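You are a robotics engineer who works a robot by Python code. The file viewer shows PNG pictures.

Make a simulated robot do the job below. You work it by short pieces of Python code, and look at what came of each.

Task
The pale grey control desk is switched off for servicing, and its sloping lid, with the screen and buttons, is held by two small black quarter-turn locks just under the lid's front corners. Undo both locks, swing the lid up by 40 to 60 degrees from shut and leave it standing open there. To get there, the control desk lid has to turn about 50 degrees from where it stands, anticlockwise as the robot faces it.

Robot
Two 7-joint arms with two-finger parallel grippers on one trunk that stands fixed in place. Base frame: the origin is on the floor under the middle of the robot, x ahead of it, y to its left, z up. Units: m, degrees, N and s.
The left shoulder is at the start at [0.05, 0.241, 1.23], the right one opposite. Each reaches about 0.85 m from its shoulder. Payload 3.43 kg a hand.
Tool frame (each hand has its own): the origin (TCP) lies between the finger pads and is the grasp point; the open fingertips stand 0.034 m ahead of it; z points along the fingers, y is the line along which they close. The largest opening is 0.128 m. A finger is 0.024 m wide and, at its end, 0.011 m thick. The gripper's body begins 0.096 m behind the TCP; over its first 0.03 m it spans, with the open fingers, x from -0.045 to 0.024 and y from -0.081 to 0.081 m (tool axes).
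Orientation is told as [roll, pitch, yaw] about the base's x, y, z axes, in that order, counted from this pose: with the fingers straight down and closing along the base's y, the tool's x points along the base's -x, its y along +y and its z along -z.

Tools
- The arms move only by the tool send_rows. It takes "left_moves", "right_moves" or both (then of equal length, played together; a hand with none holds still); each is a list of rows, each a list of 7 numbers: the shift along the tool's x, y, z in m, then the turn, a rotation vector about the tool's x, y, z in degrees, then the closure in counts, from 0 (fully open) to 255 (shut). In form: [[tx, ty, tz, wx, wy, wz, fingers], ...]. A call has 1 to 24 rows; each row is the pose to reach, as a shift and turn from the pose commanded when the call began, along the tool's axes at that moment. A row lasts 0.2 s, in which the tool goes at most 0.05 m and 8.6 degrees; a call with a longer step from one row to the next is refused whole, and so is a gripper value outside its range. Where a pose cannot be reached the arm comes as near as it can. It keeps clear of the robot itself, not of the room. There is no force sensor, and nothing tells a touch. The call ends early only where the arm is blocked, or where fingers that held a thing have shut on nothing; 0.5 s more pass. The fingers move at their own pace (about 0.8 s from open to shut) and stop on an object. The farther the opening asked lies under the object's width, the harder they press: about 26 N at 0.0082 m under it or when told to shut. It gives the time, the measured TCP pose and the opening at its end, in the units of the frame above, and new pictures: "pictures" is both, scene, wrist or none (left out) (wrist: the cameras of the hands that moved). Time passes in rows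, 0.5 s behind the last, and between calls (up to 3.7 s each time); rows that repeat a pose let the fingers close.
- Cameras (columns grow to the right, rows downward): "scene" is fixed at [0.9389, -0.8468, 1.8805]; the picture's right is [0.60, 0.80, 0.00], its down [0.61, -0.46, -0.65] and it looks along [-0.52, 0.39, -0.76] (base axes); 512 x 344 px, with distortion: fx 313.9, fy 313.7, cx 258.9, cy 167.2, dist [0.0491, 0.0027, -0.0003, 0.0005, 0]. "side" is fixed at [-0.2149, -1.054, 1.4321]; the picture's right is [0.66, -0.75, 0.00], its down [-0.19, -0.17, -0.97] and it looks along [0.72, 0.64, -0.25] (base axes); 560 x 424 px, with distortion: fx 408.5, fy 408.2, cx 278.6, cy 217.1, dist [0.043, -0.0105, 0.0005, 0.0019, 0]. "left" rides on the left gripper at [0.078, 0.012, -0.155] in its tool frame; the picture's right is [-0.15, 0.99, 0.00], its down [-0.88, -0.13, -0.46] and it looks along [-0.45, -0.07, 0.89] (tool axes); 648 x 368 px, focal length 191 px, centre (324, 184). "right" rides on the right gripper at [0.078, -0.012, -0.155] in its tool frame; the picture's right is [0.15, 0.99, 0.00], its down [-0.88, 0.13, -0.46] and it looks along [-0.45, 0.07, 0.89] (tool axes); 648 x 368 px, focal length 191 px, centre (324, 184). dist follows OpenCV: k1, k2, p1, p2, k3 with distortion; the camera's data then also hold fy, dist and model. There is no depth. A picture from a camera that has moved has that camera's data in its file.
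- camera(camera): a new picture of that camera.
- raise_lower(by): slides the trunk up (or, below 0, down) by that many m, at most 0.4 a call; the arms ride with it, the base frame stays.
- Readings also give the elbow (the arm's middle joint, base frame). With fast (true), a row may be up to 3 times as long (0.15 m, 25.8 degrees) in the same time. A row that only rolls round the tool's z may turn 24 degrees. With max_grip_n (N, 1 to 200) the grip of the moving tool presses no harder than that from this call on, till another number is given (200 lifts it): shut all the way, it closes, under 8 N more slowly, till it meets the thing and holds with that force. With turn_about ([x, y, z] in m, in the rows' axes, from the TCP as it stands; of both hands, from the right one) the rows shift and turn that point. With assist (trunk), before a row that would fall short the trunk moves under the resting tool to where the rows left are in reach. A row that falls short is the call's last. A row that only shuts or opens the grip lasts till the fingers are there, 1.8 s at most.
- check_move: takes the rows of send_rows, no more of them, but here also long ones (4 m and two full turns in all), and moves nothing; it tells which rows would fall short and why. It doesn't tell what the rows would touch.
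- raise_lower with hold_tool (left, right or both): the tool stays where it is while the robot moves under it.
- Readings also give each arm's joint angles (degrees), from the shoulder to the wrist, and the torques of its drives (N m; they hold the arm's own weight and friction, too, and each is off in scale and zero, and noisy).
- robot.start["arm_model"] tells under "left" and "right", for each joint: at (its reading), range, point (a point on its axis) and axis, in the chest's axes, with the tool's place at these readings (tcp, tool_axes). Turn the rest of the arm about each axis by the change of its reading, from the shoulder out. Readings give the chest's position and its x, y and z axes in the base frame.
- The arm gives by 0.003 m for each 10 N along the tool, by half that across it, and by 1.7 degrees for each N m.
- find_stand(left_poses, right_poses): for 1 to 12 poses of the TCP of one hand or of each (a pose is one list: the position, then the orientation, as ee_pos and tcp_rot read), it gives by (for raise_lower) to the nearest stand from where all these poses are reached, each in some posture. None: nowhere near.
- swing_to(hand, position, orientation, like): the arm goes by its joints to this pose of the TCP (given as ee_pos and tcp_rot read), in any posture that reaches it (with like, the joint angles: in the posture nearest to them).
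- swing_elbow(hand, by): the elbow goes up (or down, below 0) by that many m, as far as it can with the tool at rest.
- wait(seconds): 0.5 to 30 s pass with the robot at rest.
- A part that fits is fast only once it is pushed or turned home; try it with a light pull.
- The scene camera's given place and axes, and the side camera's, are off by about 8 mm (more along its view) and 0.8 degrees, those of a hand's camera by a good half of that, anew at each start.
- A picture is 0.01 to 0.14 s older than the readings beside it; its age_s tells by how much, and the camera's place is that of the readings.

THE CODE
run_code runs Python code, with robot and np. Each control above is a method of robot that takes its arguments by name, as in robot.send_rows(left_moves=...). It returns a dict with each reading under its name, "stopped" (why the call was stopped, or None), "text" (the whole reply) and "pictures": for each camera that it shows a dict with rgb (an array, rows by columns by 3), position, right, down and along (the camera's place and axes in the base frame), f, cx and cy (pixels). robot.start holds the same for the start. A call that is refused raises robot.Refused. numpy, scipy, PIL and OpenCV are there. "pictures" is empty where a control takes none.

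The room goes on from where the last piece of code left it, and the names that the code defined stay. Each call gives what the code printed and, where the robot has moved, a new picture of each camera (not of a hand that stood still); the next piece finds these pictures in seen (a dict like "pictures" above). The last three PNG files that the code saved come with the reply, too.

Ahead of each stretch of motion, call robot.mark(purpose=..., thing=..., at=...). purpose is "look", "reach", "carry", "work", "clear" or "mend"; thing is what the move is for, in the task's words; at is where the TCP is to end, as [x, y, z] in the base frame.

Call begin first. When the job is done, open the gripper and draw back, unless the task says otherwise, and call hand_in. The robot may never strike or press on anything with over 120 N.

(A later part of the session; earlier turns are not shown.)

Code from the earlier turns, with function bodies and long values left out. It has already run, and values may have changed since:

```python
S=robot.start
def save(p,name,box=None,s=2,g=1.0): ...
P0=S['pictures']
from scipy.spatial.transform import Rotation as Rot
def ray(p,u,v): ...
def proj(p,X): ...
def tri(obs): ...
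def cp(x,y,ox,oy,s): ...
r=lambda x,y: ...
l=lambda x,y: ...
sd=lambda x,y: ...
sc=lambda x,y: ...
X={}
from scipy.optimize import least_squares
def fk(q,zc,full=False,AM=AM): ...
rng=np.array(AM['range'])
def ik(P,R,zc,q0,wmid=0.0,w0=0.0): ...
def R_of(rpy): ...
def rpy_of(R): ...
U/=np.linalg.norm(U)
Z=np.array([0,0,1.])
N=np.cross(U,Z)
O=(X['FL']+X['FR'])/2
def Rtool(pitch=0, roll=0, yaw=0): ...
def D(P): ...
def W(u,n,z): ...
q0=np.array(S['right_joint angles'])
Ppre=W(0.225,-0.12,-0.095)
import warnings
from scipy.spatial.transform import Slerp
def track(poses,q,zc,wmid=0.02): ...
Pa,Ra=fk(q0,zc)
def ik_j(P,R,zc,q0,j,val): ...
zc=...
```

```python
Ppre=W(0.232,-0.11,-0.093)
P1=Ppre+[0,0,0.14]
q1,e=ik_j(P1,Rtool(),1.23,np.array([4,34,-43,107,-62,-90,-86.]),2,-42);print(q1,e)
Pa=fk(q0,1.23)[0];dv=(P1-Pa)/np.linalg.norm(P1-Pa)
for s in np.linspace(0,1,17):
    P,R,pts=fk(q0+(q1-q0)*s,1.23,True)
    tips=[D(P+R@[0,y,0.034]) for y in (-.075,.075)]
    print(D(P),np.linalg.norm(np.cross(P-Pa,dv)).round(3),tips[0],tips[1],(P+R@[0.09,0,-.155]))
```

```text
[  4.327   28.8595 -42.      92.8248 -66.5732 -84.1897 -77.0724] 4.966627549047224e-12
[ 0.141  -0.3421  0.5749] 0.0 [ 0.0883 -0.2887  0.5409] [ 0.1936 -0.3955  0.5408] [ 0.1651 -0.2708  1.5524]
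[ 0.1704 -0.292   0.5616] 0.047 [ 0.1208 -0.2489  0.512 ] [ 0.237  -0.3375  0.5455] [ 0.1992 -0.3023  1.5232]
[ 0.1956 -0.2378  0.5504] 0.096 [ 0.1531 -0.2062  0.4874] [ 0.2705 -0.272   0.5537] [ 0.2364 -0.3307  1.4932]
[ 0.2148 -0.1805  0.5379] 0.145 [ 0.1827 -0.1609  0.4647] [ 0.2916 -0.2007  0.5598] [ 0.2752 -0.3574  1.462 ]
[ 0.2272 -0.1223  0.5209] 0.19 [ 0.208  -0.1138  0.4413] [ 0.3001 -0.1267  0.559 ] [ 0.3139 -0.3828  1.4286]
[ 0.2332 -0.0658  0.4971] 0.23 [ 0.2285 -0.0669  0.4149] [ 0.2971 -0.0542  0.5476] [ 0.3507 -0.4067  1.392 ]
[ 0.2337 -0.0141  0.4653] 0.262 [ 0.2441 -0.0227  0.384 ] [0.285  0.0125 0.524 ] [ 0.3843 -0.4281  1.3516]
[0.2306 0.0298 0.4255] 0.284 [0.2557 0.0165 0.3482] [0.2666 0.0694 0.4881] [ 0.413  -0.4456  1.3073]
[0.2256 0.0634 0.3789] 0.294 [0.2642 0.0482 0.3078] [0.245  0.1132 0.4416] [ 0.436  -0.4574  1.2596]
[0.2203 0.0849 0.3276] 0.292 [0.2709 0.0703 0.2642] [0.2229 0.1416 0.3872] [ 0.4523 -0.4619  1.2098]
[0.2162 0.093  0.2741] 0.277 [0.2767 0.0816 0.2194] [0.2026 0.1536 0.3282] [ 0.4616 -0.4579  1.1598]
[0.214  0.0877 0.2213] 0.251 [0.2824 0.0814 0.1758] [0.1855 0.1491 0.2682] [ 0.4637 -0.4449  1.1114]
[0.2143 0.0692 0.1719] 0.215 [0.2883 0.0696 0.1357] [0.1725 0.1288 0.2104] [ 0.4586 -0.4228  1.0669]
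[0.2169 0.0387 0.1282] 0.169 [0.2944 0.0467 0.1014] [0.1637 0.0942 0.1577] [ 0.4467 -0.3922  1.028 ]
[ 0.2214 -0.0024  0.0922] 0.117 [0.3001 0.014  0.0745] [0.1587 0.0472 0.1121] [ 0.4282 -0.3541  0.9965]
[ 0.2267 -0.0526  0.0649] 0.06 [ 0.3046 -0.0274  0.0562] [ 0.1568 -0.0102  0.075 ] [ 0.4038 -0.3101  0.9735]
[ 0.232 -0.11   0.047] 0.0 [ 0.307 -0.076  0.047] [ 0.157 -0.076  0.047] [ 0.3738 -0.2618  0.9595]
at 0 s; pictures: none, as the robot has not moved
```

```python
def rows_from(P0_,R0_,poses,grip):
    rows=[]
    for i,(P,R) in enumerate(poses):
        g=grip[i] if hasattr(grip,'__len__') else grip
        rows.append([float(v) for v in np.r_[R0_.T@(P-P0_),np.degrees(Rot.from_matrix(R0_.T@R).as_rotvec()),g]])
    return rows
def resample(fn,dp=0.045,da=8.0,n=400,nmin=1):
    ss=np.linspace(0,1,n);ps=[fn(s) for s in ss]
    c=np.r_[0,np.cumsum([max(np.linalg.norm(b[0]-a[0])/dp,np.degrees(Rot.from_matrix(a[1].T@b[1]).magnitude())/da) for a,b in zip(ps,ps[1:])])]
    k=max(nmin,int(np.ceil(c[-1])))
    return [fn(np.interp(c[-1]*(i+1)/k,c,ss)) for i in range(k)]
def qpath(s):
    q=q0+(q1-q0)*s;q[3]+=25*np.sin(np.pi*s);return q
poses=resample(lambda s:fk(qpath(s),1.2305),da=8.5)
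print(len(poses))
for P,R in poses: print(D(P),np.linalg.norm(np.cross(P-Pa,dv)).round(3),R[:,2].round(2),(P+R@[0.09,0,-.155]))
Pc=np.array(S['right_ee_pos']);Rc=R_of(S['right_tcp_rot'])
pp=poses if len(poses)<=24 else [poses[int(round(i))] for i in np.linspace(0,len(poses)-1,24)]
print(robot.check_move(right_moves=rows_from(Pc,Rc,pp,0)))
```

```text
26
[ 0.1582 -0.3166  0.5513] 0.018 [ 0.06  0.11 -0.99] [ 0.1858 -0.2865  1.5227]
[ 0.1761 -0.2935  0.5273] 0.035 [ 0.13  0.21 -0.97] [ 0.206  -0.2989  1.4916]
[ 0.1946 -0.2733  0.5041] 0.052 [ 0.19  0.31 -0.93] [ 0.2253 -0.3079  1.4607]
[ 0.2133 -0.256   0.4826] 0.067 [ 0.25  0.4  -0.88] [ 0.2433 -0.3136  1.4308]
[ 0.2319 -0.2413  0.4636] 0.083 [ 0.32  0.48 -0.82] [ 0.2599 -0.3165  1.403 ]
[ 0.2498 -0.2285  0.4474] 0.098 [ 0.38  0.56 -0.74] [ 0.2753 -0.3171  1.3777]
[ 0.2668 -0.2168  0.434 ] 0.112 [ 0.44  0.61 -0.66] [ 0.2896 -0.3162  1.3551]
[ 0.2823 -0.2056  0.4232] 0.127 [ 0.5   0.66 -0.57] [ 0.303  -0.3145  1.3353]
[ 0.296  -0.1942  0.4145] 0.14 [ 0.56  0.68 -0.47] [ 0.3158 -0.3126  1.3179]
[ 0.3077 -0.182   0.4073] 0.153 [ 0.62  0.69 -0.37] [ 0.3281 -0.3112  1.3025]
[ 0.3173 -0.1687  0.4008] 0.164 [ 0.68  0.68 -0.28] [ 0.3401 -0.3104  1.2885]
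[ 0.3244 -0.1542  0.3942] 0.175 [ 0.73  0.66 -0.19] [ 0.3518 -0.3107  1.2754]
[ 0.3292 -0.1384  0.3867] 0.183 [ 0.78  0.61 -0.1 ] [ 0.3633 -0.3121  1.2626]
[ 0.3316 -0.1216  0.3776] 0.191 [ 0.83  0.56 -0.03] [ 0.3744 -0.3146  1.2493]
[ 0.3316 -0.1042  0.3662] 0.196 [0.88 0.48 0.04] [ 0.3851 -0.3181  1.2352]
[ 0.3294 -0.0867  0.3518] 0.2 [0.91 0.4  0.09] [ 0.395  -0.3223  1.2197]
[ 0.325  -0.0697  0.3341] 0.201 [0.95 0.3  0.13] [ 0.4041 -0.3267  1.2022]
[ 0.3186 -0.0541  0.3126] 0.198 [0.97 0.19 0.16] [ 0.412  -0.331   1.1826]
[ 0.3103 -0.0408  0.2872] 0.193 [0.98 0.07 0.17] [ 0.4182 -0.3345  1.1604]
[ 0.3006 -0.0309  0.2578] 0.183 [ 0.98 -0.05  0.17] [ 0.4224 -0.3364  1.1356]
[ 0.2895 -0.0256  0.2247] 0.167 [ 0.97 -0.17  0.15] [ 0.4239 -0.3359  1.1082]
[ 0.2774 -0.0263  0.1884] 0.146 [ 0.95 -0.29  0.13] [ 0.4223 -0.3319  1.0784]
[ 0.2647 -0.0346  0.1498] 0.118 [ 0.91 -0.41  0.09] [ 0.4168 -0.3232  1.0467]
[ 0.2522 -0.0518  0.1109] 0.083 [ 0.85 -0.53  0.05] [ 0.4066 -0.3084  1.0144]
[ 0.2411 -0.0773  0.0762] 0.043 [ 0.78 -0.63  0.02] [ 0.3921 -0.2878  0.9851]
[ 0.232  -0.11    0.0475] 0.0 [ 0.7  -0.71 -0.  ] [ 0.3738 -0.2618  0.96  ]
{'stopped': None, 'text': 'right hand would fall short: row 14, 15, 16, 17, 18, 19, 20, 21, 22, 23, 24 (row 14: joint 1, 7 at its end (1 is at the shoulder); short by 0.021 m and 8.0 degrees; another posture of the arm reaches the last pose; with assist the robot looks for a place from which the rows are in reach)', 'right hand would fall short': 'row 14, 15, 16, 17, 18, 19, 20, 21, 22, 23, 24 (row 14: joint 1, 7 at its end (1 is at the shoulder); short by 0.021 m and 8.0 degrees; another posture of the arm reaches the last pose; with assist the robot looks for a place from which the rows are in reach)', 'pictures': {}}
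at 0 s; pictures: scene, side
```

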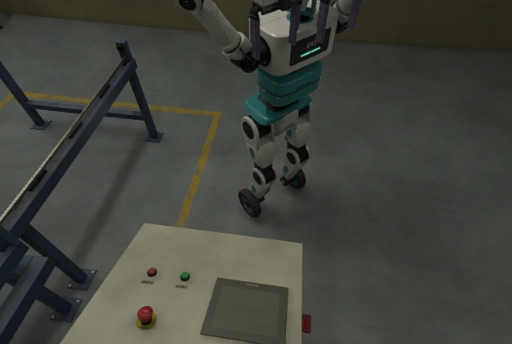

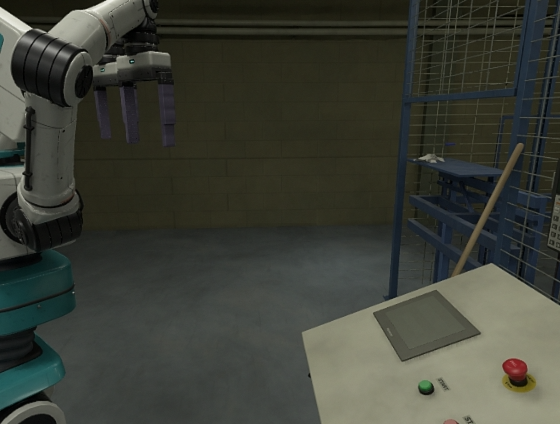

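```python
for (n_,z_) in ((-0.14,0.15),(-0.16,0.12),(-0.18,0.10)):
  P1=W(0.232,n_,z_)
  q1,e=ik_j(P1,Rtool(),1.23,np.array([4,34,-43,107,-62,-90,-86.]),2,-35);print(q1,e)
  dv=(P1-Pa)/np.linalg.norm(P1-Pa)
  for s in np.linspace(0,1,9):
    P,R,pts=fk(q0+(q1-q0)*s,1.23,True)
    print(D(P),np.linalg.norm(np.cross(P-Pa,dv)).round(3),pts[5])
```

```text
[ -0.0763  28.2028 -35.     115.3381 -66.6646 -87.0704 -97.5494] 3.166262820874029e-11
[ 0.141  -0.3421  0.5749] 0.0 [ 0.2552 -0.2707  1.6333]
[ 0.1997 -0.2499  0.5381] 0.08 [ 0.2959 -0.3784  1.5715]
[ 0.2445 -0.1572  0.5029] 0.155 [ 0.3302 -0.4576  1.4766]
[ 0.2707 -0.0753  0.4575] 0.209 [ 0.3547 -0.4992  1.3608]
[ 0.2807 -0.0174  0.3985] 0.232 [ 0.3671 -0.4987  1.2392]
[0.2791 0.0068 0.3307] 0.22 [ 0.3665 -0.4577  1.1273]
[ 0.2693 -0.0067  0.262 ] 0.174 [ 0.353  -0.3833  1.0395]
[ 0.253  -0.0568  0.2   ] 0.099 [ 0.3286 -0.2869  0.9861]
[ 0.232 -0.14   0.15 ] 0.0 [ 0.2959 -0.1828  0.9725]
[ -4.0446  24.1041 -35.     111.6729 -72.5768 -85.0824 -93.7671] 3.794201548291213e-14
[ 0.141  -0.3421  0.5749] 0.0 [ 0.2552 -0.2707  1.6333]
[ 0.1982 -0.2442  0.5361] 0.088 [ 0.2988 -0.383   1.5696]
[ 0.2405 -0.1462  0.4943] 0.168 [ 0.3348 -0.4658  1.4699]
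[ 0.2643 -0.0616  0.4385] 0.224 [ 0.3591 -0.5089  1.3473]
[ 0.2732 -0.0054  0.3679] 0.246 [ 0.3691 -0.5075  1.2181]
[0.2724 0.0126 0.2909] 0.231 [ 0.3642 -0.4631  1.0997]
[ 0.265  -0.01    0.2188] 0.18 [ 0.3458 -0.383   1.0076]
[ 0.2514 -0.0695  0.1604] 0.101 [ 0.317  -0.2797  0.9533]
[ 0.232 -0.16   0.12 ] 0.0 [ 0.2818 -0.1686  0.9425]
[ -7.1914  20.5567 -35.     109.207  -77.5335 -83.8956 -91.1585] 1.100970461327484e-11
[ 0.141  -0.3421  0.5749] 0.0 [ 0.2552 -0.2707  1.6333]
[ 0.1971 -0.2397  0.5341] 0.094 [ 0.3012 -0.3866  1.5678]
[ 0.2374 -0.1377  0.4868] 0.179 [ 0.3384 -0.472   1.4638]
[ 0.2593 -0.0518  0.4224] 0.237 [ 0.3621 -0.5159  1.3354]
[0.2673 0.0019 0.3428] 0.259 [ 0.3695 -0.5131  1.2003]
[0.2672 0.0137 0.2592] 0.24 [ 0.3606 -0.465   1.0771]
[ 0.2617 -0.017   0.1855] 0.185 [ 0.3376 -0.3799  0.9828]
[ 0.2503 -0.0842  0.1314] 0.102 [ 0.3049 -0.2708  0.9293]
[ 0.232 -0.18   0.1  ] 0.0 [ 0.2678 -0.1544  0.9225]
at 0 s; pictures: none, as the robot has not moved
```

```python
P1=W(0.232,-0.13,0.14)
q1,e=ik_j(P1,Rtool(),1.23,np.array([4,34,-43,107,-62,-90,-86.]),2,-40);print(q1,e)
robot.mark(purpose="reach",thing="left quarter-turn lock",at=[float(v) for v in P1])
def show(r):
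    global last
    last=r
    print('stopped',r['stopped'],'t',r['time']);print('pos',r['right_ee_pos'],'D',D(r['right_ee_pos']),'rot',r['right_tcp_rot'],'w',r['right_gripper_width'])
    print('q',r['right_joint angles'],'tau',r['right_joint torques'],'chest',r['chest position'])
res=robot.swing_to(hand='right',position=[float(v) for v in P1],orientation=[float(v) for v in rpy_of(Rtool())],like=[float(v) for v in q1])
show(res);print(res['text'])
```

```text
[  3.9541  32.6894 -40.     112.7834 -62.7772 -90.5246 -93.1281] 1.901563881814761e-11
stopped None t 5.0
pos [0.4678, -0.3573, 0.9628] D [ 0.2318 -0.131   0.1403] rot [-45.0, 89.9, 89.6] w 0.1281
q [3.3, 31.7, -39.1, 112.6, -63.5, -89.7, -93.5] tau [9.09, 2.84, 3.13, 4.38, -0.93, -0.04, 0.01] chest [-0.0009, -0.0001, 1.2305]
time: 5.0
left_ee_pos: [0.3003, -0.0597, 1.3979]
left_tcp_rot: [-0.1, 0.0, 0.0]
left_gripper_width: 0.1279
left_joint angles: [148.3, -5.7, -90.0, 54.4, -35.5, 115.1, -106.8]
left_joint torques: [6.3, 7.92, 3.65, -4.4, -0.05, 0.04, 0.11]
left_elbow: [0.2116, 0.1912, 1.4928]
right_ee_pos: [0.4678, -0.3573, 0.9628]
right_tcp_rot: [-45.0, 89.9, 89.6]
right_gripper_width: 0.1281
right_joint angles: [3.3, 31.7, -39.1, 112.6, -63.5, -89.7, -93.5]
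right_joint torques: [9.09, 2.84, 3.13, 4.38, -0.93, -0.04, 0.01]
right_elbow: [0.085, -0.3929, 0.96]
trunk travel left (down, up): [-0.401, 0.0]
chest position: [-0.0009, -0.0001, 1.2305]
chest axes: [[1.0, 0.0, 0.0], [0.0, 1.0, 0.0], [0.0, 0.0, 1.0]]
at 5 s; pictures: scene, right, side
```

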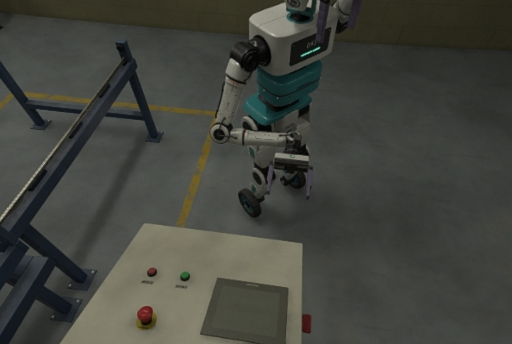

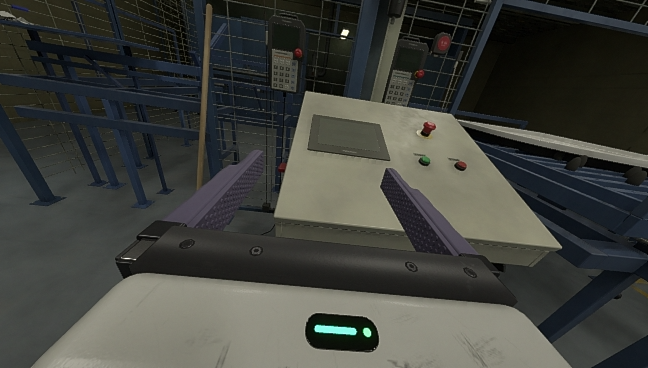

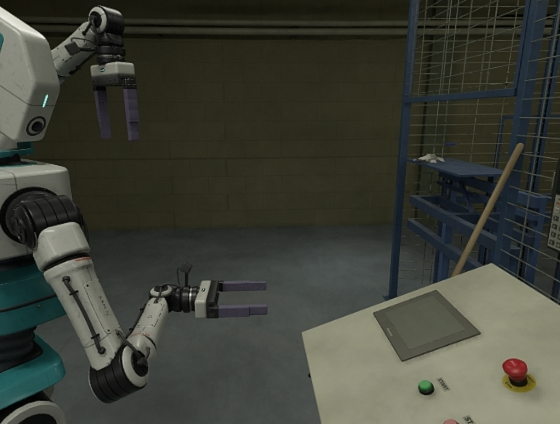

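```python
PA=dict(seen)
save(PA['right'],'a.png',(250,70,580,300),4,0.7)
robot.mark(purpose="reach",thing="left quarter-turn lock",at=[float(v) for v in P1-[0,0,0.14]])
res=robot.raise_lower(by=-0.14);show(res)
PB={'right':robot.camera(camera='right')['pictures']['right']}
save(PB['right'],'b.png',(240,20,620,260),4,0.7)
```

```text
stopped None t 7.3
pos [0.4692, -0.3581, 0.8232] D [ 0.2322 -0.1295  0.0007] rot [-40.7, 89.8, 93.9] w 0.1281
q [3.5, 31.7, -39.0, 112.9, -63.3, -89.8, -93.9] tau [7.83, 2.57, 2.67, 4.02, -1.02, 0.07, 0.07] chest [0.0001, -0.0003, 1.09]
at 7 s; pictures: scene, right, left, side, a.png, b.png
```

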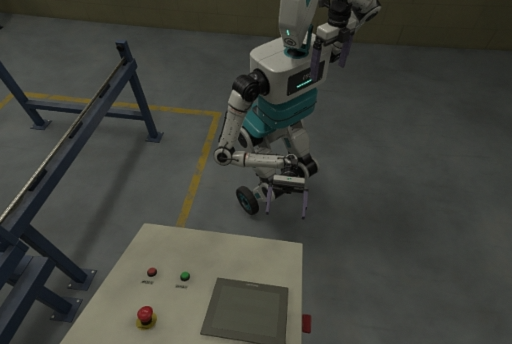

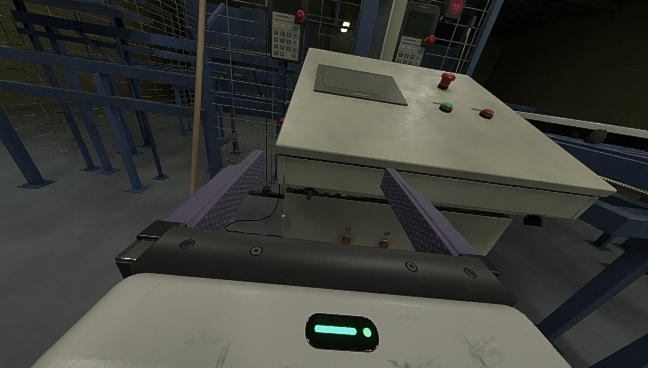

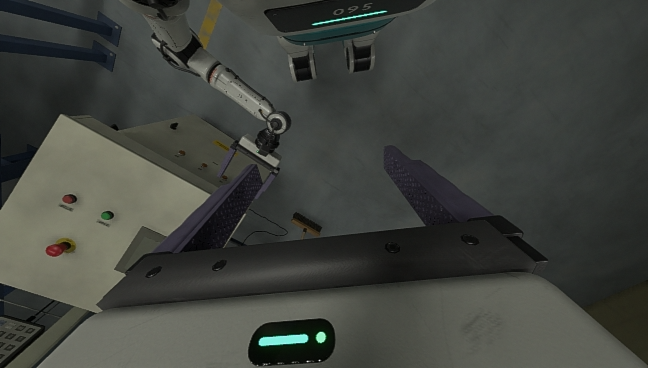

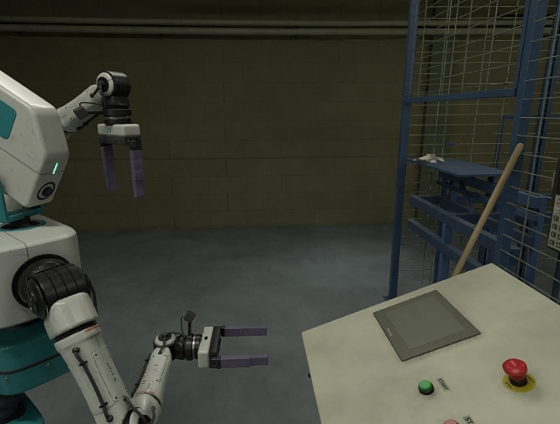

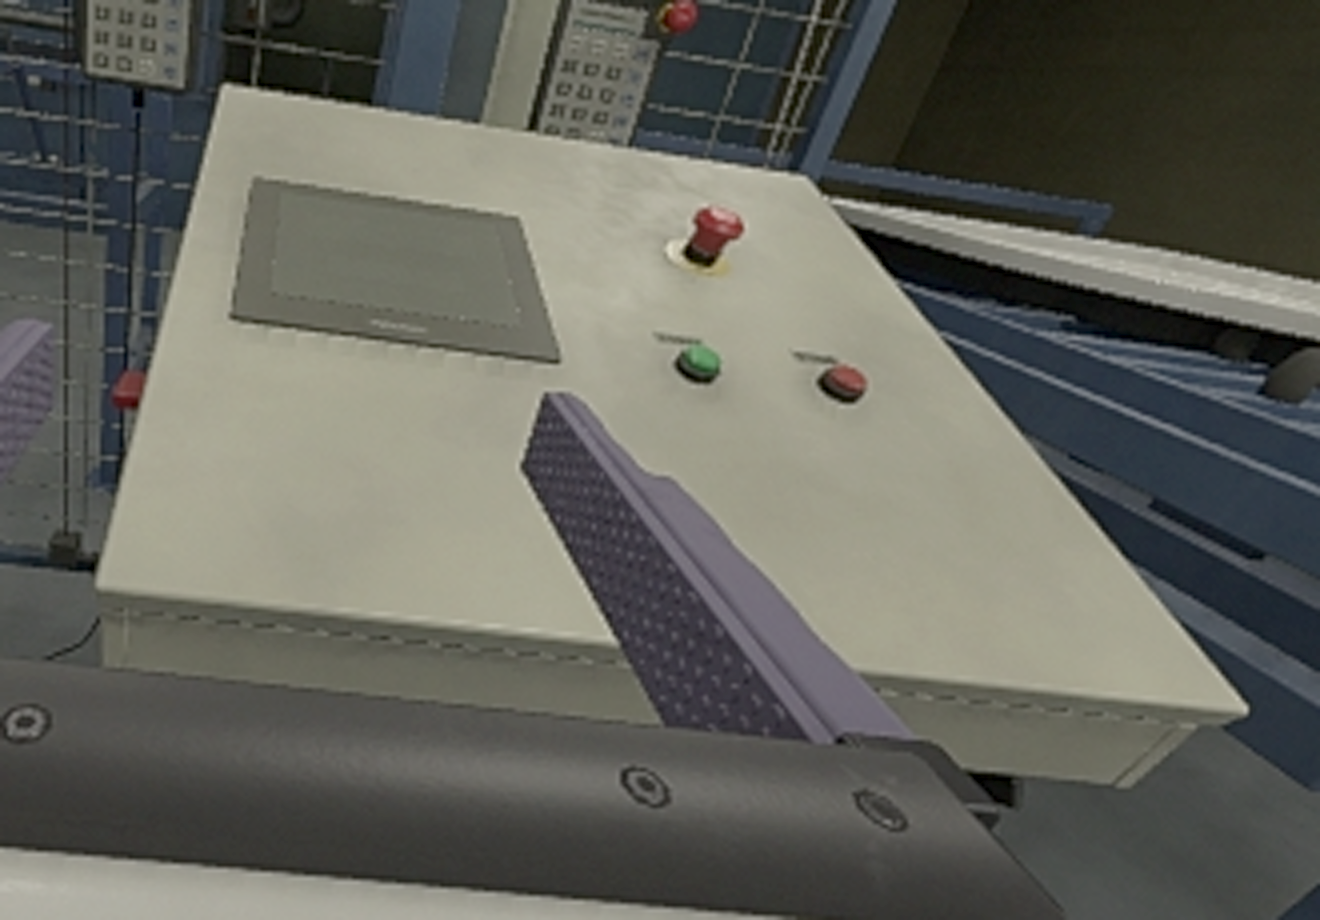

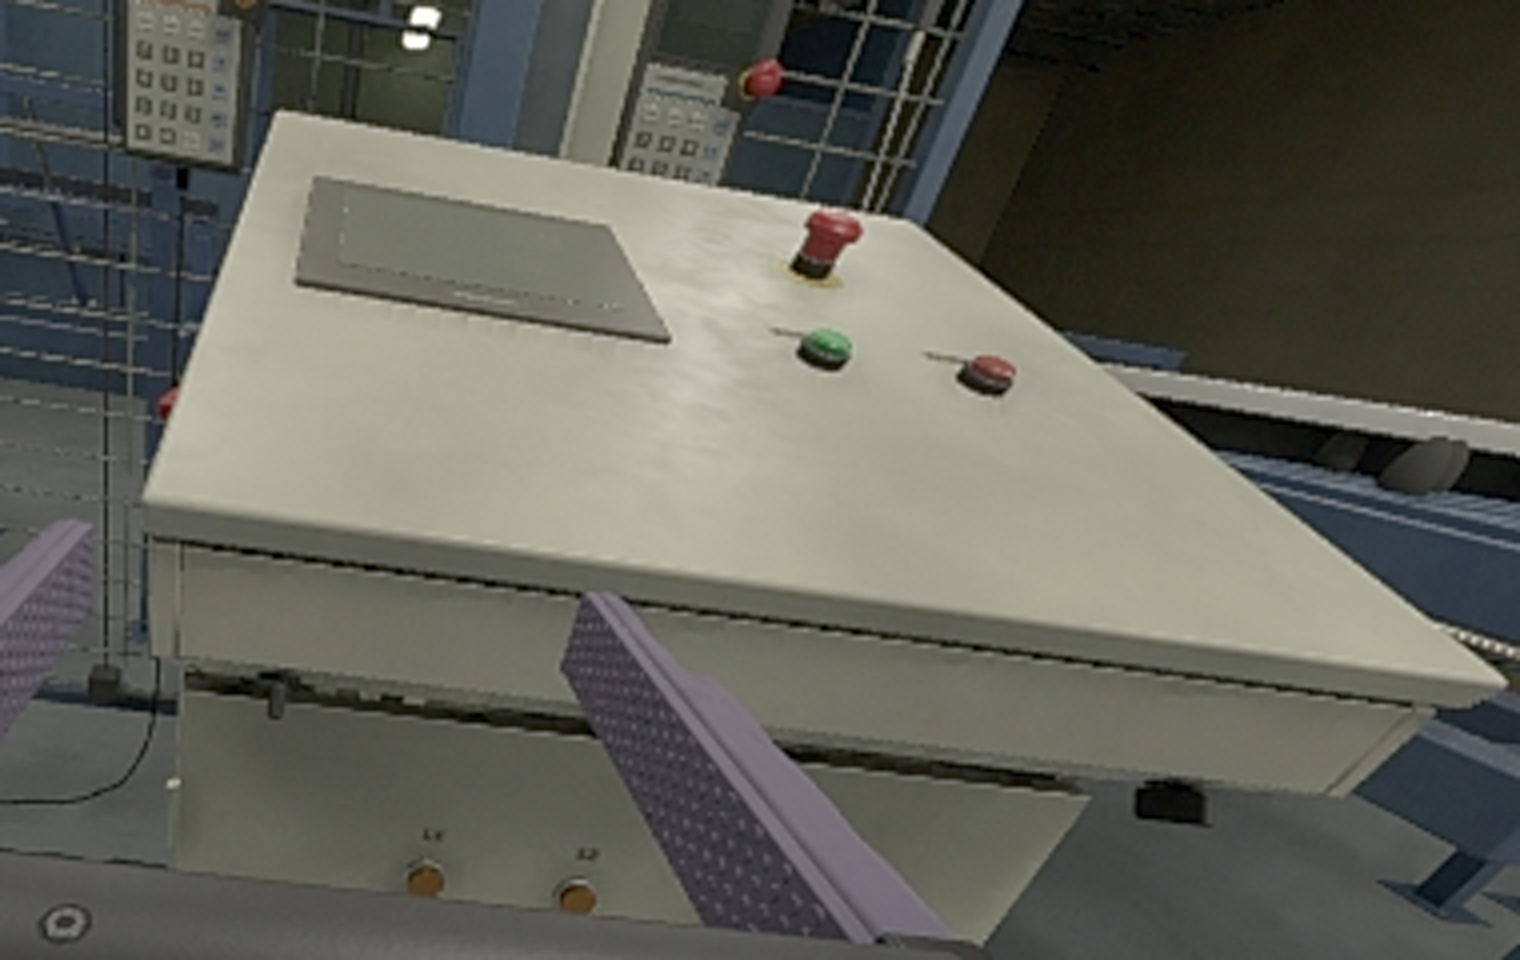

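```python
PB['left']=seen['left']
def avg(cam,n=4):
    ps=[robot.camera(camera=cam)['pictures'][cam] for i in range(n)]
    p=dict(ps[-1]);p['rgb']=np.mean([q['rgb'].astype(float) for q in ps],0).round().astype(np.uint8);return p
PB['right']=avg('right')
save(PB['right'],'a.png',(270,140,370,220),12,0.55)
save(PB['right'],'b.png',(500,170,625,250),10,0.55)
a=lambda x,y:(PA['right'],)+cp(x,y,250,70,4)
b=lambda x,y:(PB['right'],)+cp(x,y,240,20,4)
F={
'FR':[r(637,93),a(1248,709),b(1507,681)],
'FL':[r(1132,604),a(97,588),b(143,498)],
'BR':[r(48,551),a(806,176),b(909,221)],
'BL':[sd(847,172),a(222,83),b(276,110)],
'green':[r(673,488),a(701,358),b(828,342)],
'scrFR':[r(781,557),a(560,361),b(670,340)],
'scrBR':[r(629,686),a(518,217),b(607,226)],
'lockR':[r(759,179),b(1170,804)],
'lockL':[r(1100,539),sd(117,621),b(277,700)],
'botR':[r(697,120),a(1133,787),b(1343,797)],
}
for k,o in F.items():
    X[k],e=tri(o);print(k,X[k],D(X[k]),e)
```

```text
FR [ 0.1906 -0.8301  0.8142] [-0.2977  0.0107 -0.0082] [array([-0.1,  0.8]), array([1.2, 0.5]), array([0.3, 0.6])]
FL [ 0.6121 -0.4029  0.8131] [ 0.3024  0.0028 -0.0093] [array([0.4, 0.4]), array([ 0.8, -0. ]), array([0.7, 0.5])]
BR [ 0.5706 -1.2045  1.0155] [-0.2902  0.5441  0.1931] [array([0.5, 1.2]), array([0.5, 0. ]), array([0.4, 0.4])]
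BL [ 0.9961 -0.7771  1.0155] [0.3128 0.5388 0.193 ] [array([0. , 0.5]), array([ 0.1, -0.4]), array([-0.2, -0. ])]
green [ 0.5011 -0.8043  0.9036] [-0.0585  0.2105  0.0811] [array([0.2, 0.9]), array([0.8, 0.2]), array([0.3, 0.5])]
scrFR [ 0.5645 -0.7269  0.8911] [0.041  0.1999 0.0687] [array([0.3, 0.7]), array([0.8, 0.1]), array([0.1, 0.5])]
scrBR [ 0.6866 -0.8463  0.9562] [0.044  0.3706 0.1337] [array([0.4, 0.5]), array([ 0.4, -0.1]), array([0.2, 0.5])]
lockR [ 0.2516 -0.8055  0.7128] [-0.2369  0.036  -0.1096] [array([-0.3,  1.3]), array([2.6, 1.8])]
lockL [ 0.582  -0.4594  0.7218] [ 0.2414  0.0219 -0.1007] [array([0.5, 0.4]), array([0. , 0.5]), array([ 1. , -0.5])]
botR [ 0.2031 -0.8337  0.7412] [-0.2913  0.022  -0.0813] [array([ 0., -0.]), array([-0.3, -0.1]), array([ 0.2, -0.1])]
at 7 s; pictures: a.png, b.png
```

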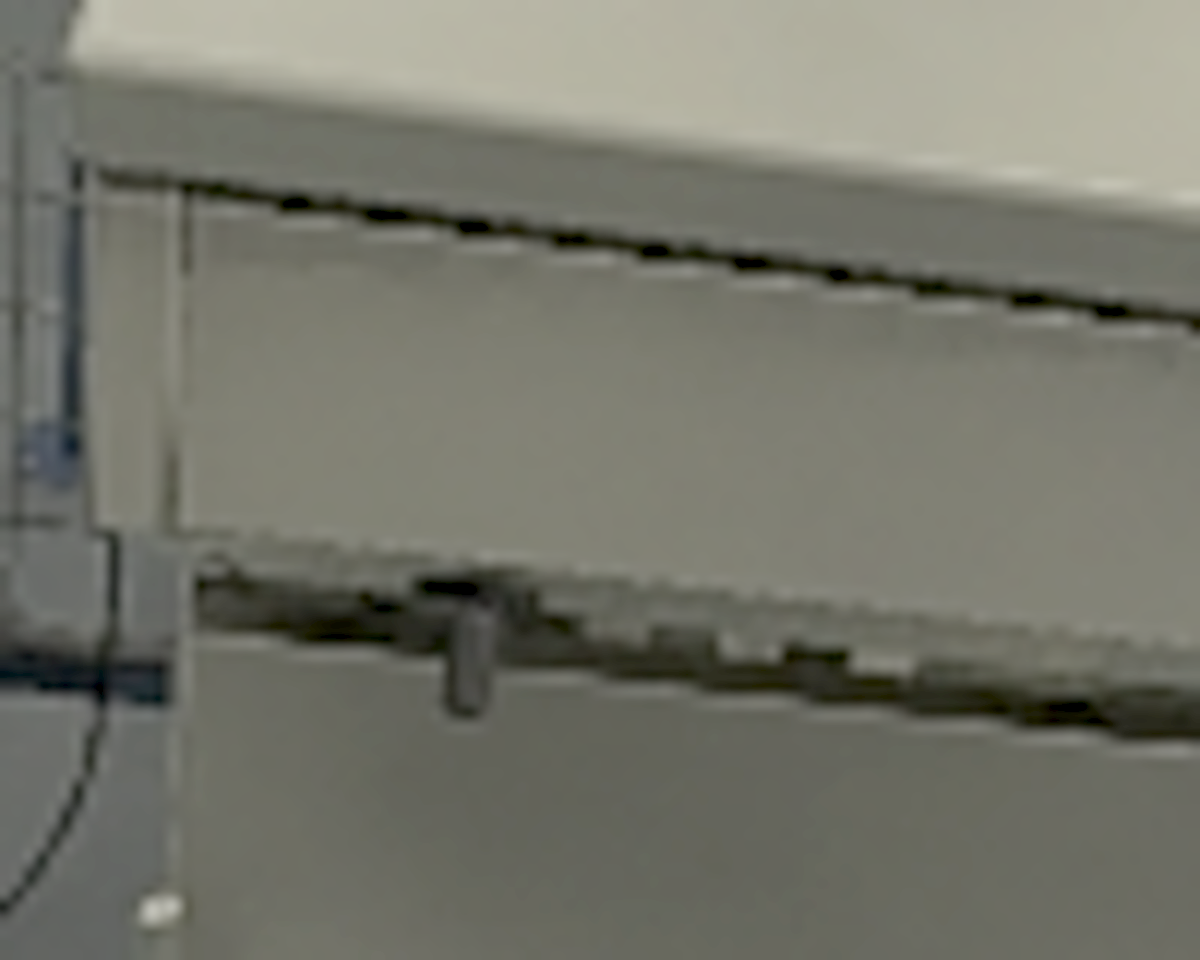

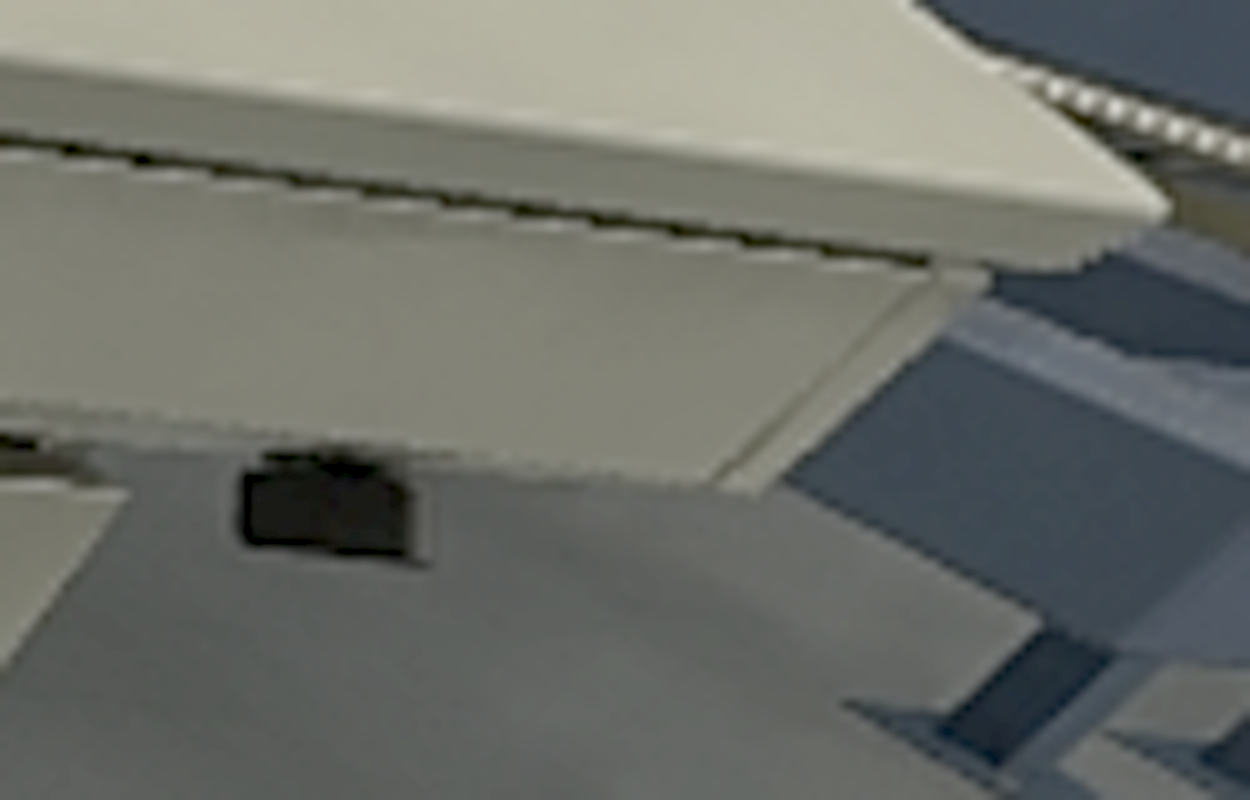

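```python
U=(X['FL']-X['FR'])+(X['BL']-X['BR']);U[2]=0;U/=np.linalg.norm(U);N=np.cross(U,Z);O=(X['FL']+X['FR'])/2
print(U,N,O)
for k in X: print(k,D(X[k]))
def hit(ob,axis,val):
    o,d=ray(*ob);ax=(U,N,Z)[axis];t=(val-(o-O)@ax)/(d@ax);return D(o+t*d)
b2=lambda x,y:(PB['right'],)+cp(x,y,500,170,10)
b1=lambda x,y:(PB['right'],)+cp(x,y,270,140,12)
for p in ((240,470),(410,480),(240,545),(412,560),(430,485),(430,567),(262,455),(455,457)): print(p,hit(b2(*p),0,-0.237))
print('lid corner',[hit(b2(*p),0,-0.30) for p in ((1172,205),(1075,270))])
print('body corner',[hit(b2(*p),0,-0.294) for p in ((990,275),(755,493))])
print('wing L',[hit(b1(*p),1,0.01) for p in ((450,615),(495,615),(445,715),(487,715),(415,585),(535,595))])
print('door top R',hit(b2(130,490),0,-0.285),' door top L',hit(b1(190,635),1,0.2))
save(P0['right'],'a.png',(175,70,205,100),30,0.6)
save(P0['side'],'b.png',(295,360,325,390),30,0.6)
save(PB['left'],'c.png',(50,100,250,220),6,0.6)
```

```text
[0.7039 0.7103 0.    ] [ 0.7103 -0.7039  0.    ] [ 0.4013 -0.6165  0.8137]
FR [-0.3001  0.0007  0.0006]
FL [ 0.3001 -0.0007 -0.0006]
BR [-0.2985  0.5341  0.2019]
green [-0.0631  0.203   0.0899]
estop [-0.1214  0.3302  0.1716]
scrFR [0.0365 0.1936 0.0774]
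scrBR [0.0376 0.3643 0.1425]
lockR [-0.2396  0.0267 -0.1009]
lockL [ 0.2388  0.0178 -0.0919]
door [-0.2358  0.079  -0.4078]
BL [0.3046 0.5355 0.2018]
botR [-0.2938  0.012  -0.0725]
(240, 470) [-0.237   0.0484 -0.1022]
(410, 480) [-0.237   0.0225 -0.0851]
(240, 545) [-0.237   0.0394 -0.116 ]
(412, 560) [-0.237   0.0134 -0.0985]
(430, 485) [-0.237   0.0192 -0.0838]
(430, 567) [-0.237   0.0103 -0.0978]
(262, 455) [-0.237   0.0468 -0.0969]
(455, 457) [-0.237   0.019  -0.0766]
lid corner [array([-0.3   ,  0.0009,  0.0012]), array([-0.3   ,  0.0043, -0.0145])]
body corner [array([-0.294 ,  0.0092, -0.0194]), array([-0.294 ,  0.0127, -0.0731])]
wing L [array([ 0.2448,  0.01  , -0.081 ]), array([ 0.2381,  0.01  , -0.0801]), array([ 0.2437,  0.01  , -0.0986]), array([ 0.2374,  0.01  , -0.0977]), array([ 0.2505,  0.01  , -0.0766]), array([ 0.2326,  0.01  , -0.0759])]
door top R [-0.285   0.0995 -0.1409]  door top L [ 0.3088  0.2    -0.2035]
at 7 s; pictures: a.png, b.png, c.png
```

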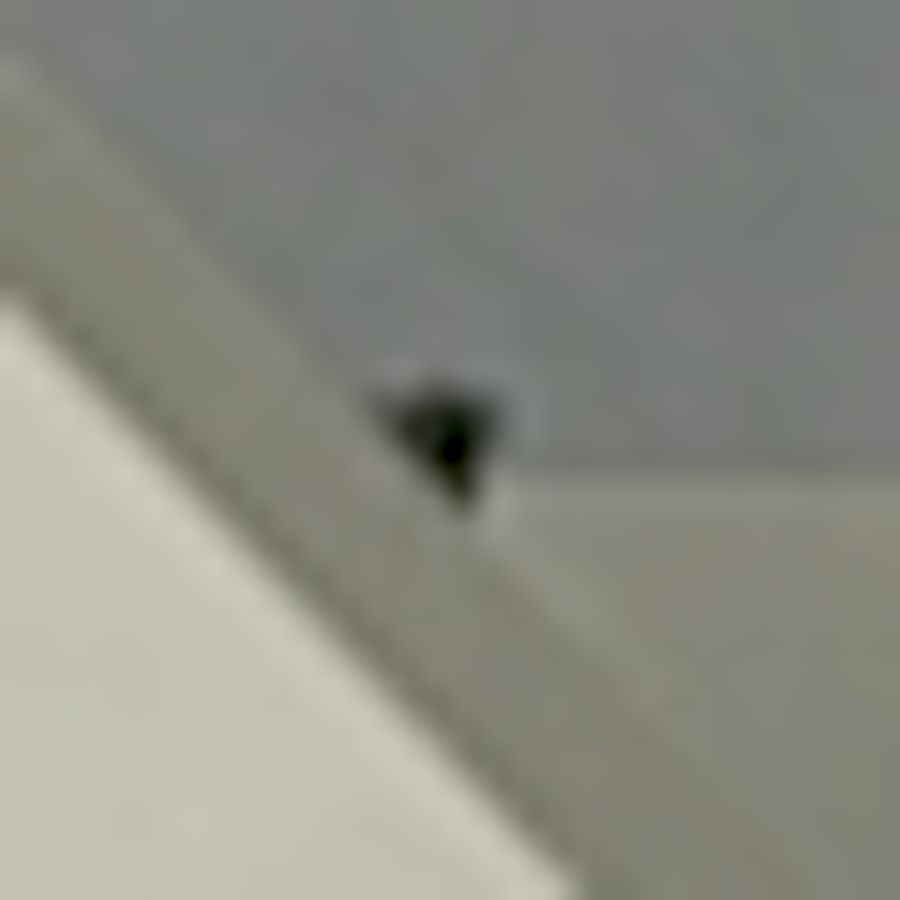

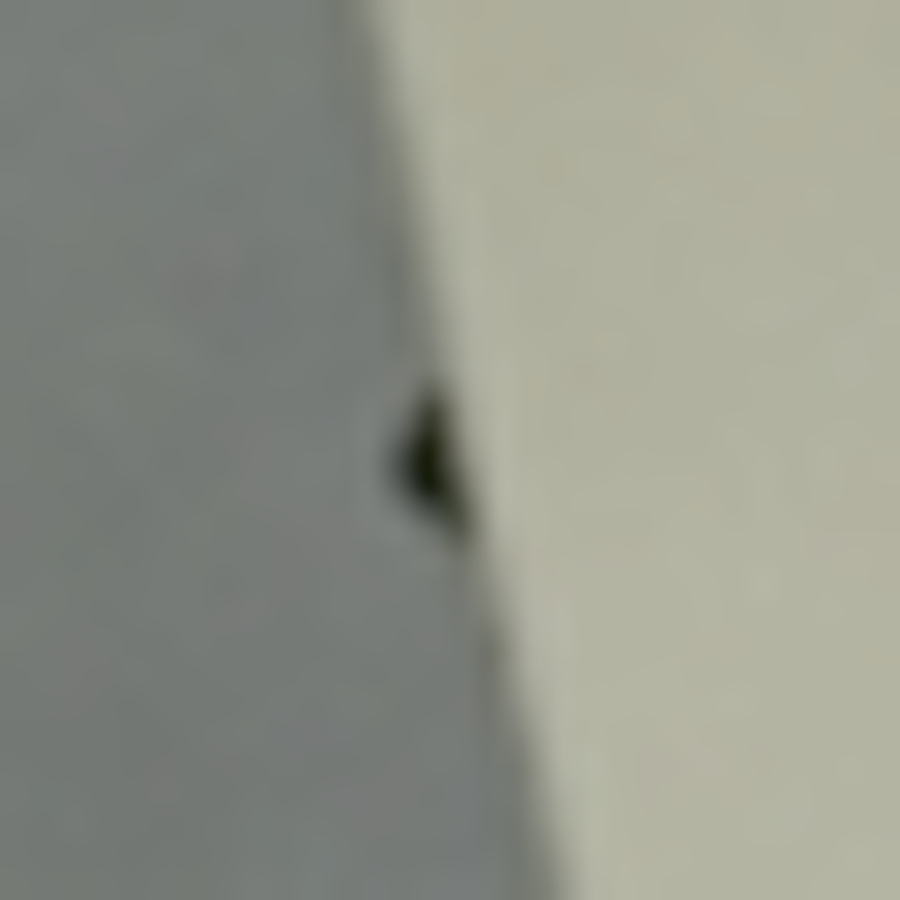

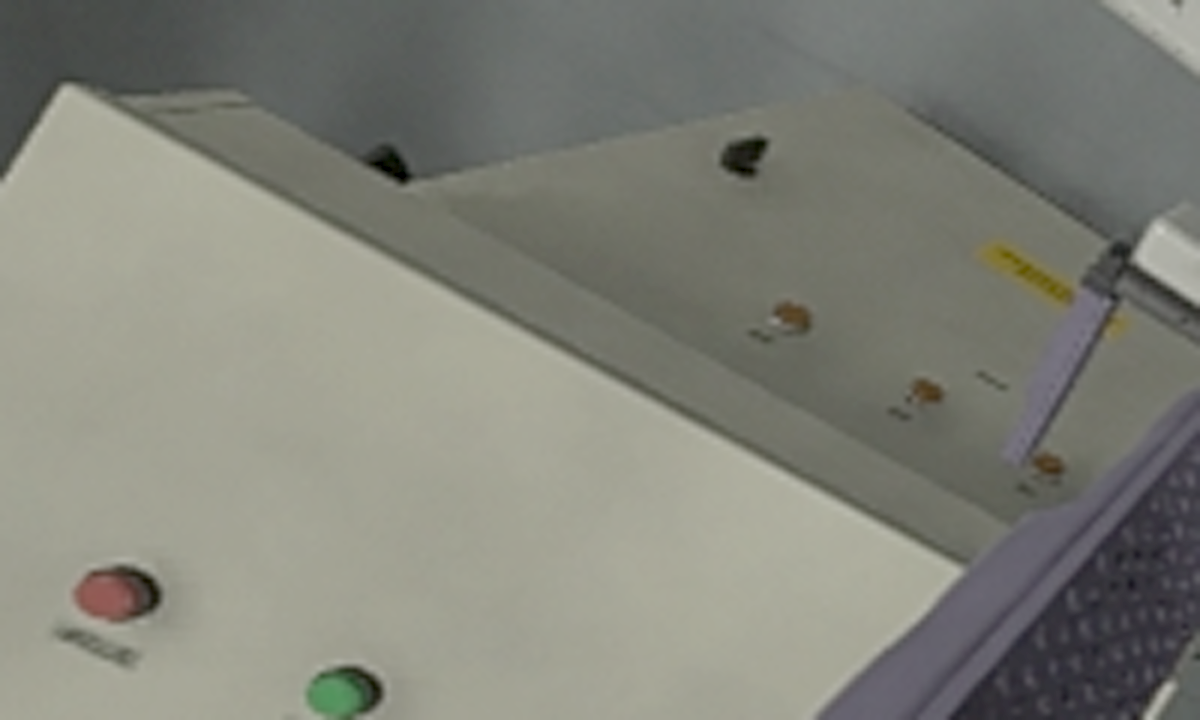

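```python
qn=np.array(last['right_joint angles'])
AX=np.cos(np.radians(57))*N+np.sin(np.radians(57))*Z
WL=W(0.24,0.03,-0.10);WR=W(-0.24,0.03,-0.10)
for zc in (0.84,0.87):
  for nm,Wg in (('L',WL),('R',WR)):
   for back in (0.026,0.08):
    q=np.array([30,20,-20,50,-130,-80,-30.])
    for j3 in (-60,-30,0,30,60):
        q,e=ik_j(Wg-back*AX,Rtool(-57),zc,q,2,j3);print(zc,nm,back,q.round(0),round(e,3),fk(q,zc,True)[2][3])
print(robot.find_stand(right_poses=[[float(v) for v in list(Wg-bk*AX)+list(rpy_of(Rtool(-57)))] for Wg in (WL,WR) for bk in (0.026,0.08)]))
```

```text
0.84 L 0.026 [ 40.  34. -60.  48. -93. -96. -47.] 0.0 [ 0.23   -0.3978  0.6414]
0.84 L 0.026 [  31.   26.  -30.   48. -118.  -86.  -44.] 0.0 [ 0.2112 -0.3666  0.6061]
0.84 L 0.026 [  28.   14.   -0.   48. -148.  -76.  -35.] 0.0 [ 0.2076 -0.3147  0.5825]
0.84 L 0.026 [  28.    8.   14.   48. -164.  -74.  -29.] 0.003 [ 0.2131 -0.2871  0.5794]
0.84 L 0.026 [  28.    8.   14.   48. -164.  -74.  -29.] 0.008 [ 0.2131 -0.2871  0.5794]
0.84 L 0.08 [  36.   29.  -60.   43.  -95. -101.  -45.] 0.0 [ 0.2247 -0.3752  0.6211]
0.84 L 0.08 [  29.   22.  -30.   43. -121.  -92.  -42.] 0.0 [ 0.2052 -0.3462  0.5923]
0.84 L 0.08 [  26.   11.   -0.   43. -150.  -84.  -33.] 0.0 [ 0.2    -0.3003  0.5744]
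0.84 L 0.08 [  26.    6.   13.   43. -164.  -82.  -29.] 0.003 [ 0.2038 -0.2783  0.5724]
0.84 L 0.08 [  26.    6.   13.   43. -164.  -82.  -29.] 0.008 [ 0.2038 -0.2782  0.5724]
0.84 R 0.026 [   1.   69.  -60.   37.  -58. -108.   10.] 0.0 [ 0.0637 -0.5241  0.715 ]
0.84 R 0.026 [ -10.   65.  -30.   37.  -78. -102.    8.] 0.0 [ 0.0427 -0.5164  0.6984]
0.84 R 0.026 [ -15.   57.   -0.   37. -104.  -93.    8.] 0.0 [ 0.0265 -0.4987  0.6698]
0.84 R 0.026 [ -10.   46.   30.   37. -137.  -83.   14.] 0.0 [ 0.0307 -0.4698  0.6319]
0.84 R 0.026 [  -3.   40.   50.   37. -164.  -79.   21.] 0.003 [ 0.052  -0.4492  0.6103]
0.84 R 0.08 [   1.   62.  -60.   30.  -59. -110.   13.] 0.0 [ 0.0625 -0.5045  0.6775]
0.84 R 0.08 [  -8.   57.  -30.   30.  -82. -105.   11.] 0.0 [ 0.0443 -0.4957  0.6637]
0.84 R 0.08 [ -11.   50.   -0.   30. -109.  -97.   12.] 0.0 [ 0.0332 -0.479   0.6424]
0.84 R 0.08 [  -8.   42.   30.   30. -141.  -90.   17.] 0.0 [ 0.038  -0.4561  0.6172]
0.84 R 0.08 [  -3.   38.   49.   30. -164.  -87.   22.] 0.004 [ 0.0523 -0.4418  0.6038]
0.87 L 0.026 [ 40.  28. -60.  36. -94. -99. -41.] 0.0 [ 0.2409 -0.3706  0.6621]
0.87 L 0.026 [  34.   22.  -30.   36. -121.  -90.  -38.] 0.0 [ 0.2266 -0.3466  0.6373]
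0.87 L 0.026 [  31.   13.   -0.   36. -150.  -83.  -31.] 0.0 [ 0.2242 -0.3096  0.6219]
0.87 L 0.026 [  32.    9.   13.   36. -164.  -82.  -27.] 0.003 [ 0.2277 -0.2919  0.62  ]
0.87 L 0.026 [  32.    9.   13.   36. -164.  -82.  -27.] 0.009 [ 0.2276 -0.2919  0.62  ]
0.87 L 0.08 [  38.   21.  -60.   26.  -95. -104.  -36.] 0.0 [ 0.2416 -0.3366  0.6448]
0.87 L 0.08 [  34.   17.  -30.   26. -123.  -97.  -34.] 0.0 [ 0.2308 -0.32    0.6299]
0.87 L 0.08 [  32.   10.   -0.   26. -152.  -93.  -28.] 0.0 [ 0.2284 -0.2958  0.6214]
0.87 L 0.08 [  32.    8.   12.   26. -164.  -92.  -26.] 0.003 [ 0.2301 -0.2853  0.6205]
0.87 L 0.08 [  32.    8.   12.   26. -164.  -92.  -26.] 0.009 [ 0.2301 -0.2853  0.6205]
0.87 R 0.026 [   8.   58.  -60.   18.  -63. -104.   17.] 0.0 [ 0.0857 -0.4944  0.6952]
0.87 R 0.026 [  3.  55. -30.  18. -89. -99.  16.] 0.0 [ 0.0774 -0.4894  0.6867]
0.87 R 0.026 [   1.   51.   -0.   18. -117.  -95.   17.] 0.0 [ 0.0741 -0.4811  0.6756]
0.87 R 0.026 [   3.   46.   30.   18. -148.  -91.   21.] 0.0 [ 0.0786 -0.4711  0.6643]
0.87 R 0.026 [   5.   44.   44.   19. -164.  -90.   23.] 0.013 [ 0.0831 -0.4662  0.6596]
0.87 R 0.08 [   8.   49.  -60.    8.  -63. -105.   22.] 0.651 [ 0.091  -0.4639  0.6585]
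0.87 R 0.08 [   6.   48.  -30.    8.  -91. -103.   22.] 0.651 [ 0.091  -0.4639  0.6585]
0.87 R 0.08 [   5.   46.    0.    8. -121. -101.   22.] 0.651 [ 0.091  -0.4639  0.6585]
0.87 R 0.08 [   6.   44.   30.    8. -151. -100.   24.] 0.651 [ 0.0911 -0.4639  0.6585]
0.87 R 0.08 [   7.   44.   43.    8. -164. -100.   25.] 0.651 [ 0.0907 -0.4636  0.6581]
{'stopped': None, 'text': 'by: None', 'by': None, 'pictures': {}}
at 7 s; pictures: scene, side
```

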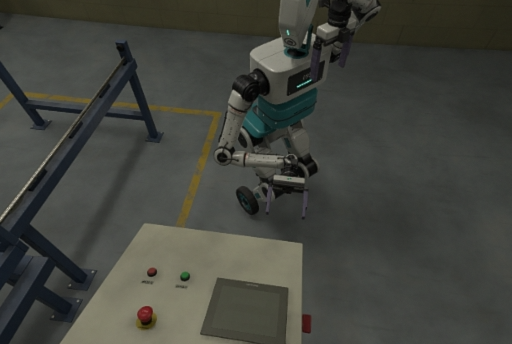

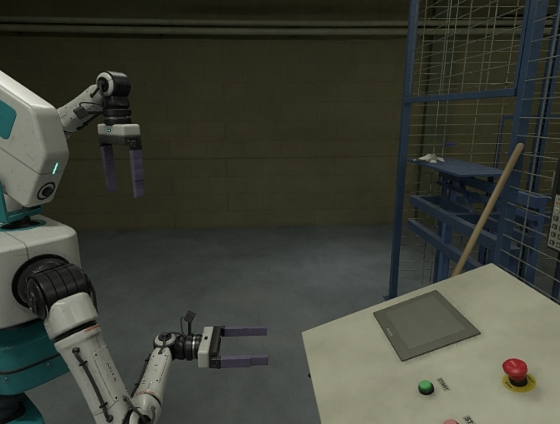

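```python
def pose6(P,R): return [float(v) for v in list(P)+list(rpy_of(R))]
for nm,Wg in (('L',WL),('R',WR)):
  for bk in (0.026,0.05,0.08):
    print(nm,bk,[(roll,robot.find_stand(right_poses=[pose6(Wg-bk*AX,Rtool(-57,roll))])['by']) for roll in (0,90,-90,180)])
```

```text
L 0.026 [(0, None), (90, None), (-90, None), (180, None)]
L 0.05 [(0, None), (90, None), (-90, None), (180, None)]
L 0.08 [(0, None), (90, None), (-90, None), (180, None)]
R 0.026 [(0, None), (90, None), (-90, None), (180, None)]
R 0.05 [(0, None), (90, None), (-90, None), (180, None)]
R 0.08 [(0, None), (90, None), (-90, None), (180, None)]
at 7 s; pictures: scene, side
```

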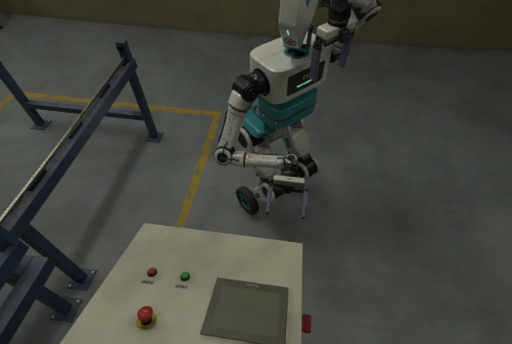

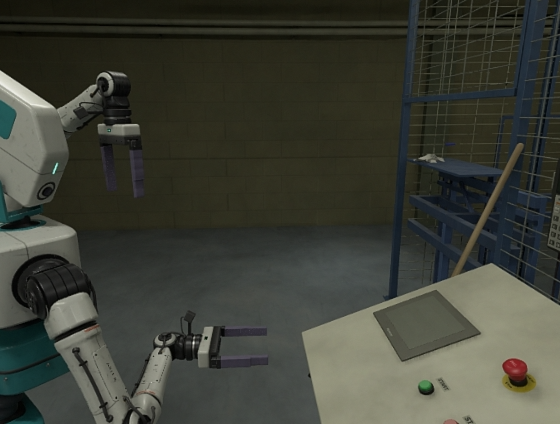

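```python
up=np.array([0,0,0.255])
for nm,Wg in (('L',WL),('R',WR)):
  for bk in (0.026,0.08):
    print(nm,bk,[(roll,robot.find_stand(right_poses=[pose6(Wg-bk*AX+up,Rtool(-57,roll))])['by']) for roll in (0,90,-90)])
Pc=np.array(last['right_ee_pos']);Rc=R_of(last['right_tcp_rot'])
seq=[(WL-.08*AX+up,Rtool(-57)),(WL-.026*AX+up,Rtool(-57)),(WL-.026*AX+up,Rtool(-57,-90)),(WL-.07*AX+up,Rtool(-57,-90)),(WR-.07*AX+up,Rtool(-57)),(WR-.026*AX+up,Rtool(-57)),(WR-.026*AX+up,Rtool(-57,-90)),(WR-.026*AX+up,Rtool(-57)),(WR-.026*AX+up,Rtool(-57,90))]
print(robot.check_move(right_moves=rows_from(Pc,Rc,seq,0))['text'])
print(robot.check_move(right_moves=rows_from(Pc,Rc,[(WL-.026*AX,Rtool(-57))],0))['text'])
print(last['trunk travel left (down, up)'])
```

```text
L 0.026 [(0, -0.2), (90, -0.2), (-90, -0.2)]
L 0.08 [(0, -0.2), (90, -0.2), (-90, -0.2)]
R 0.026 [(0, -0.2), (90, -0.2), (-90, -0.2)]
R 0.08 [(0, -0.2), (90, -0.2), (-90, -0.2)]
every row is in reach
right hand would fall short: row 1 (row 1: the arm is stretched; short by 0.072 m and 20.0 degrees; the last pose is in reach with the trunk moved by -0.2 m; with assist the robot looks for a place from which the rows are in reach)
[-0.261, 0.14]
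at 7 s; pictures: scene, side
```

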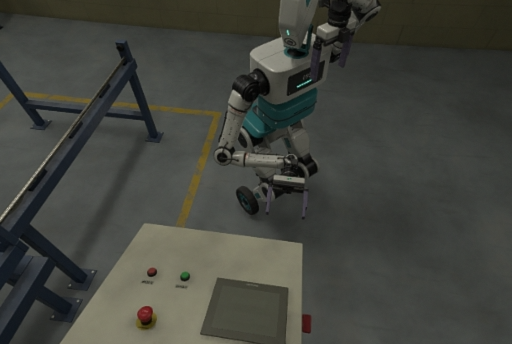

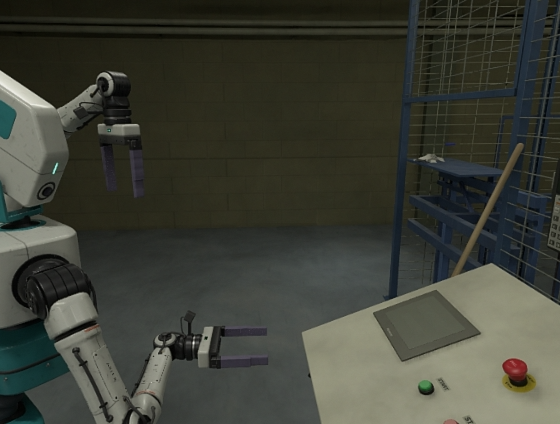

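```python
robot.mark(purpose="reach",thing="left quarter-turn lock",at=[float(v) for v in Pc-up])
res=robot.raise_lower(by=-0.255);show(res)
PC={'right':avg('right')}
save(PC['right'],'a.png',(240,0,648,260),3,0.6)
```

```text
stopped None t 10.9
pos [0.4687, -0.3571, 0.5682] D [ 0.2317 -0.1348 -0.2455] rot [-39.8, 89.8, 94.7] w 0.1281
q [3.5, 31.7, -39.1, 112.8, -63.3, -89.8, -93.8] tau [7.81, 2.6, 2.73, 4.02, -1.0, 0.08, 0.07] chest [0.0011, -0.0004, 0.8356]
at 11 s; pictures: scene, right, left, side, a.png
```

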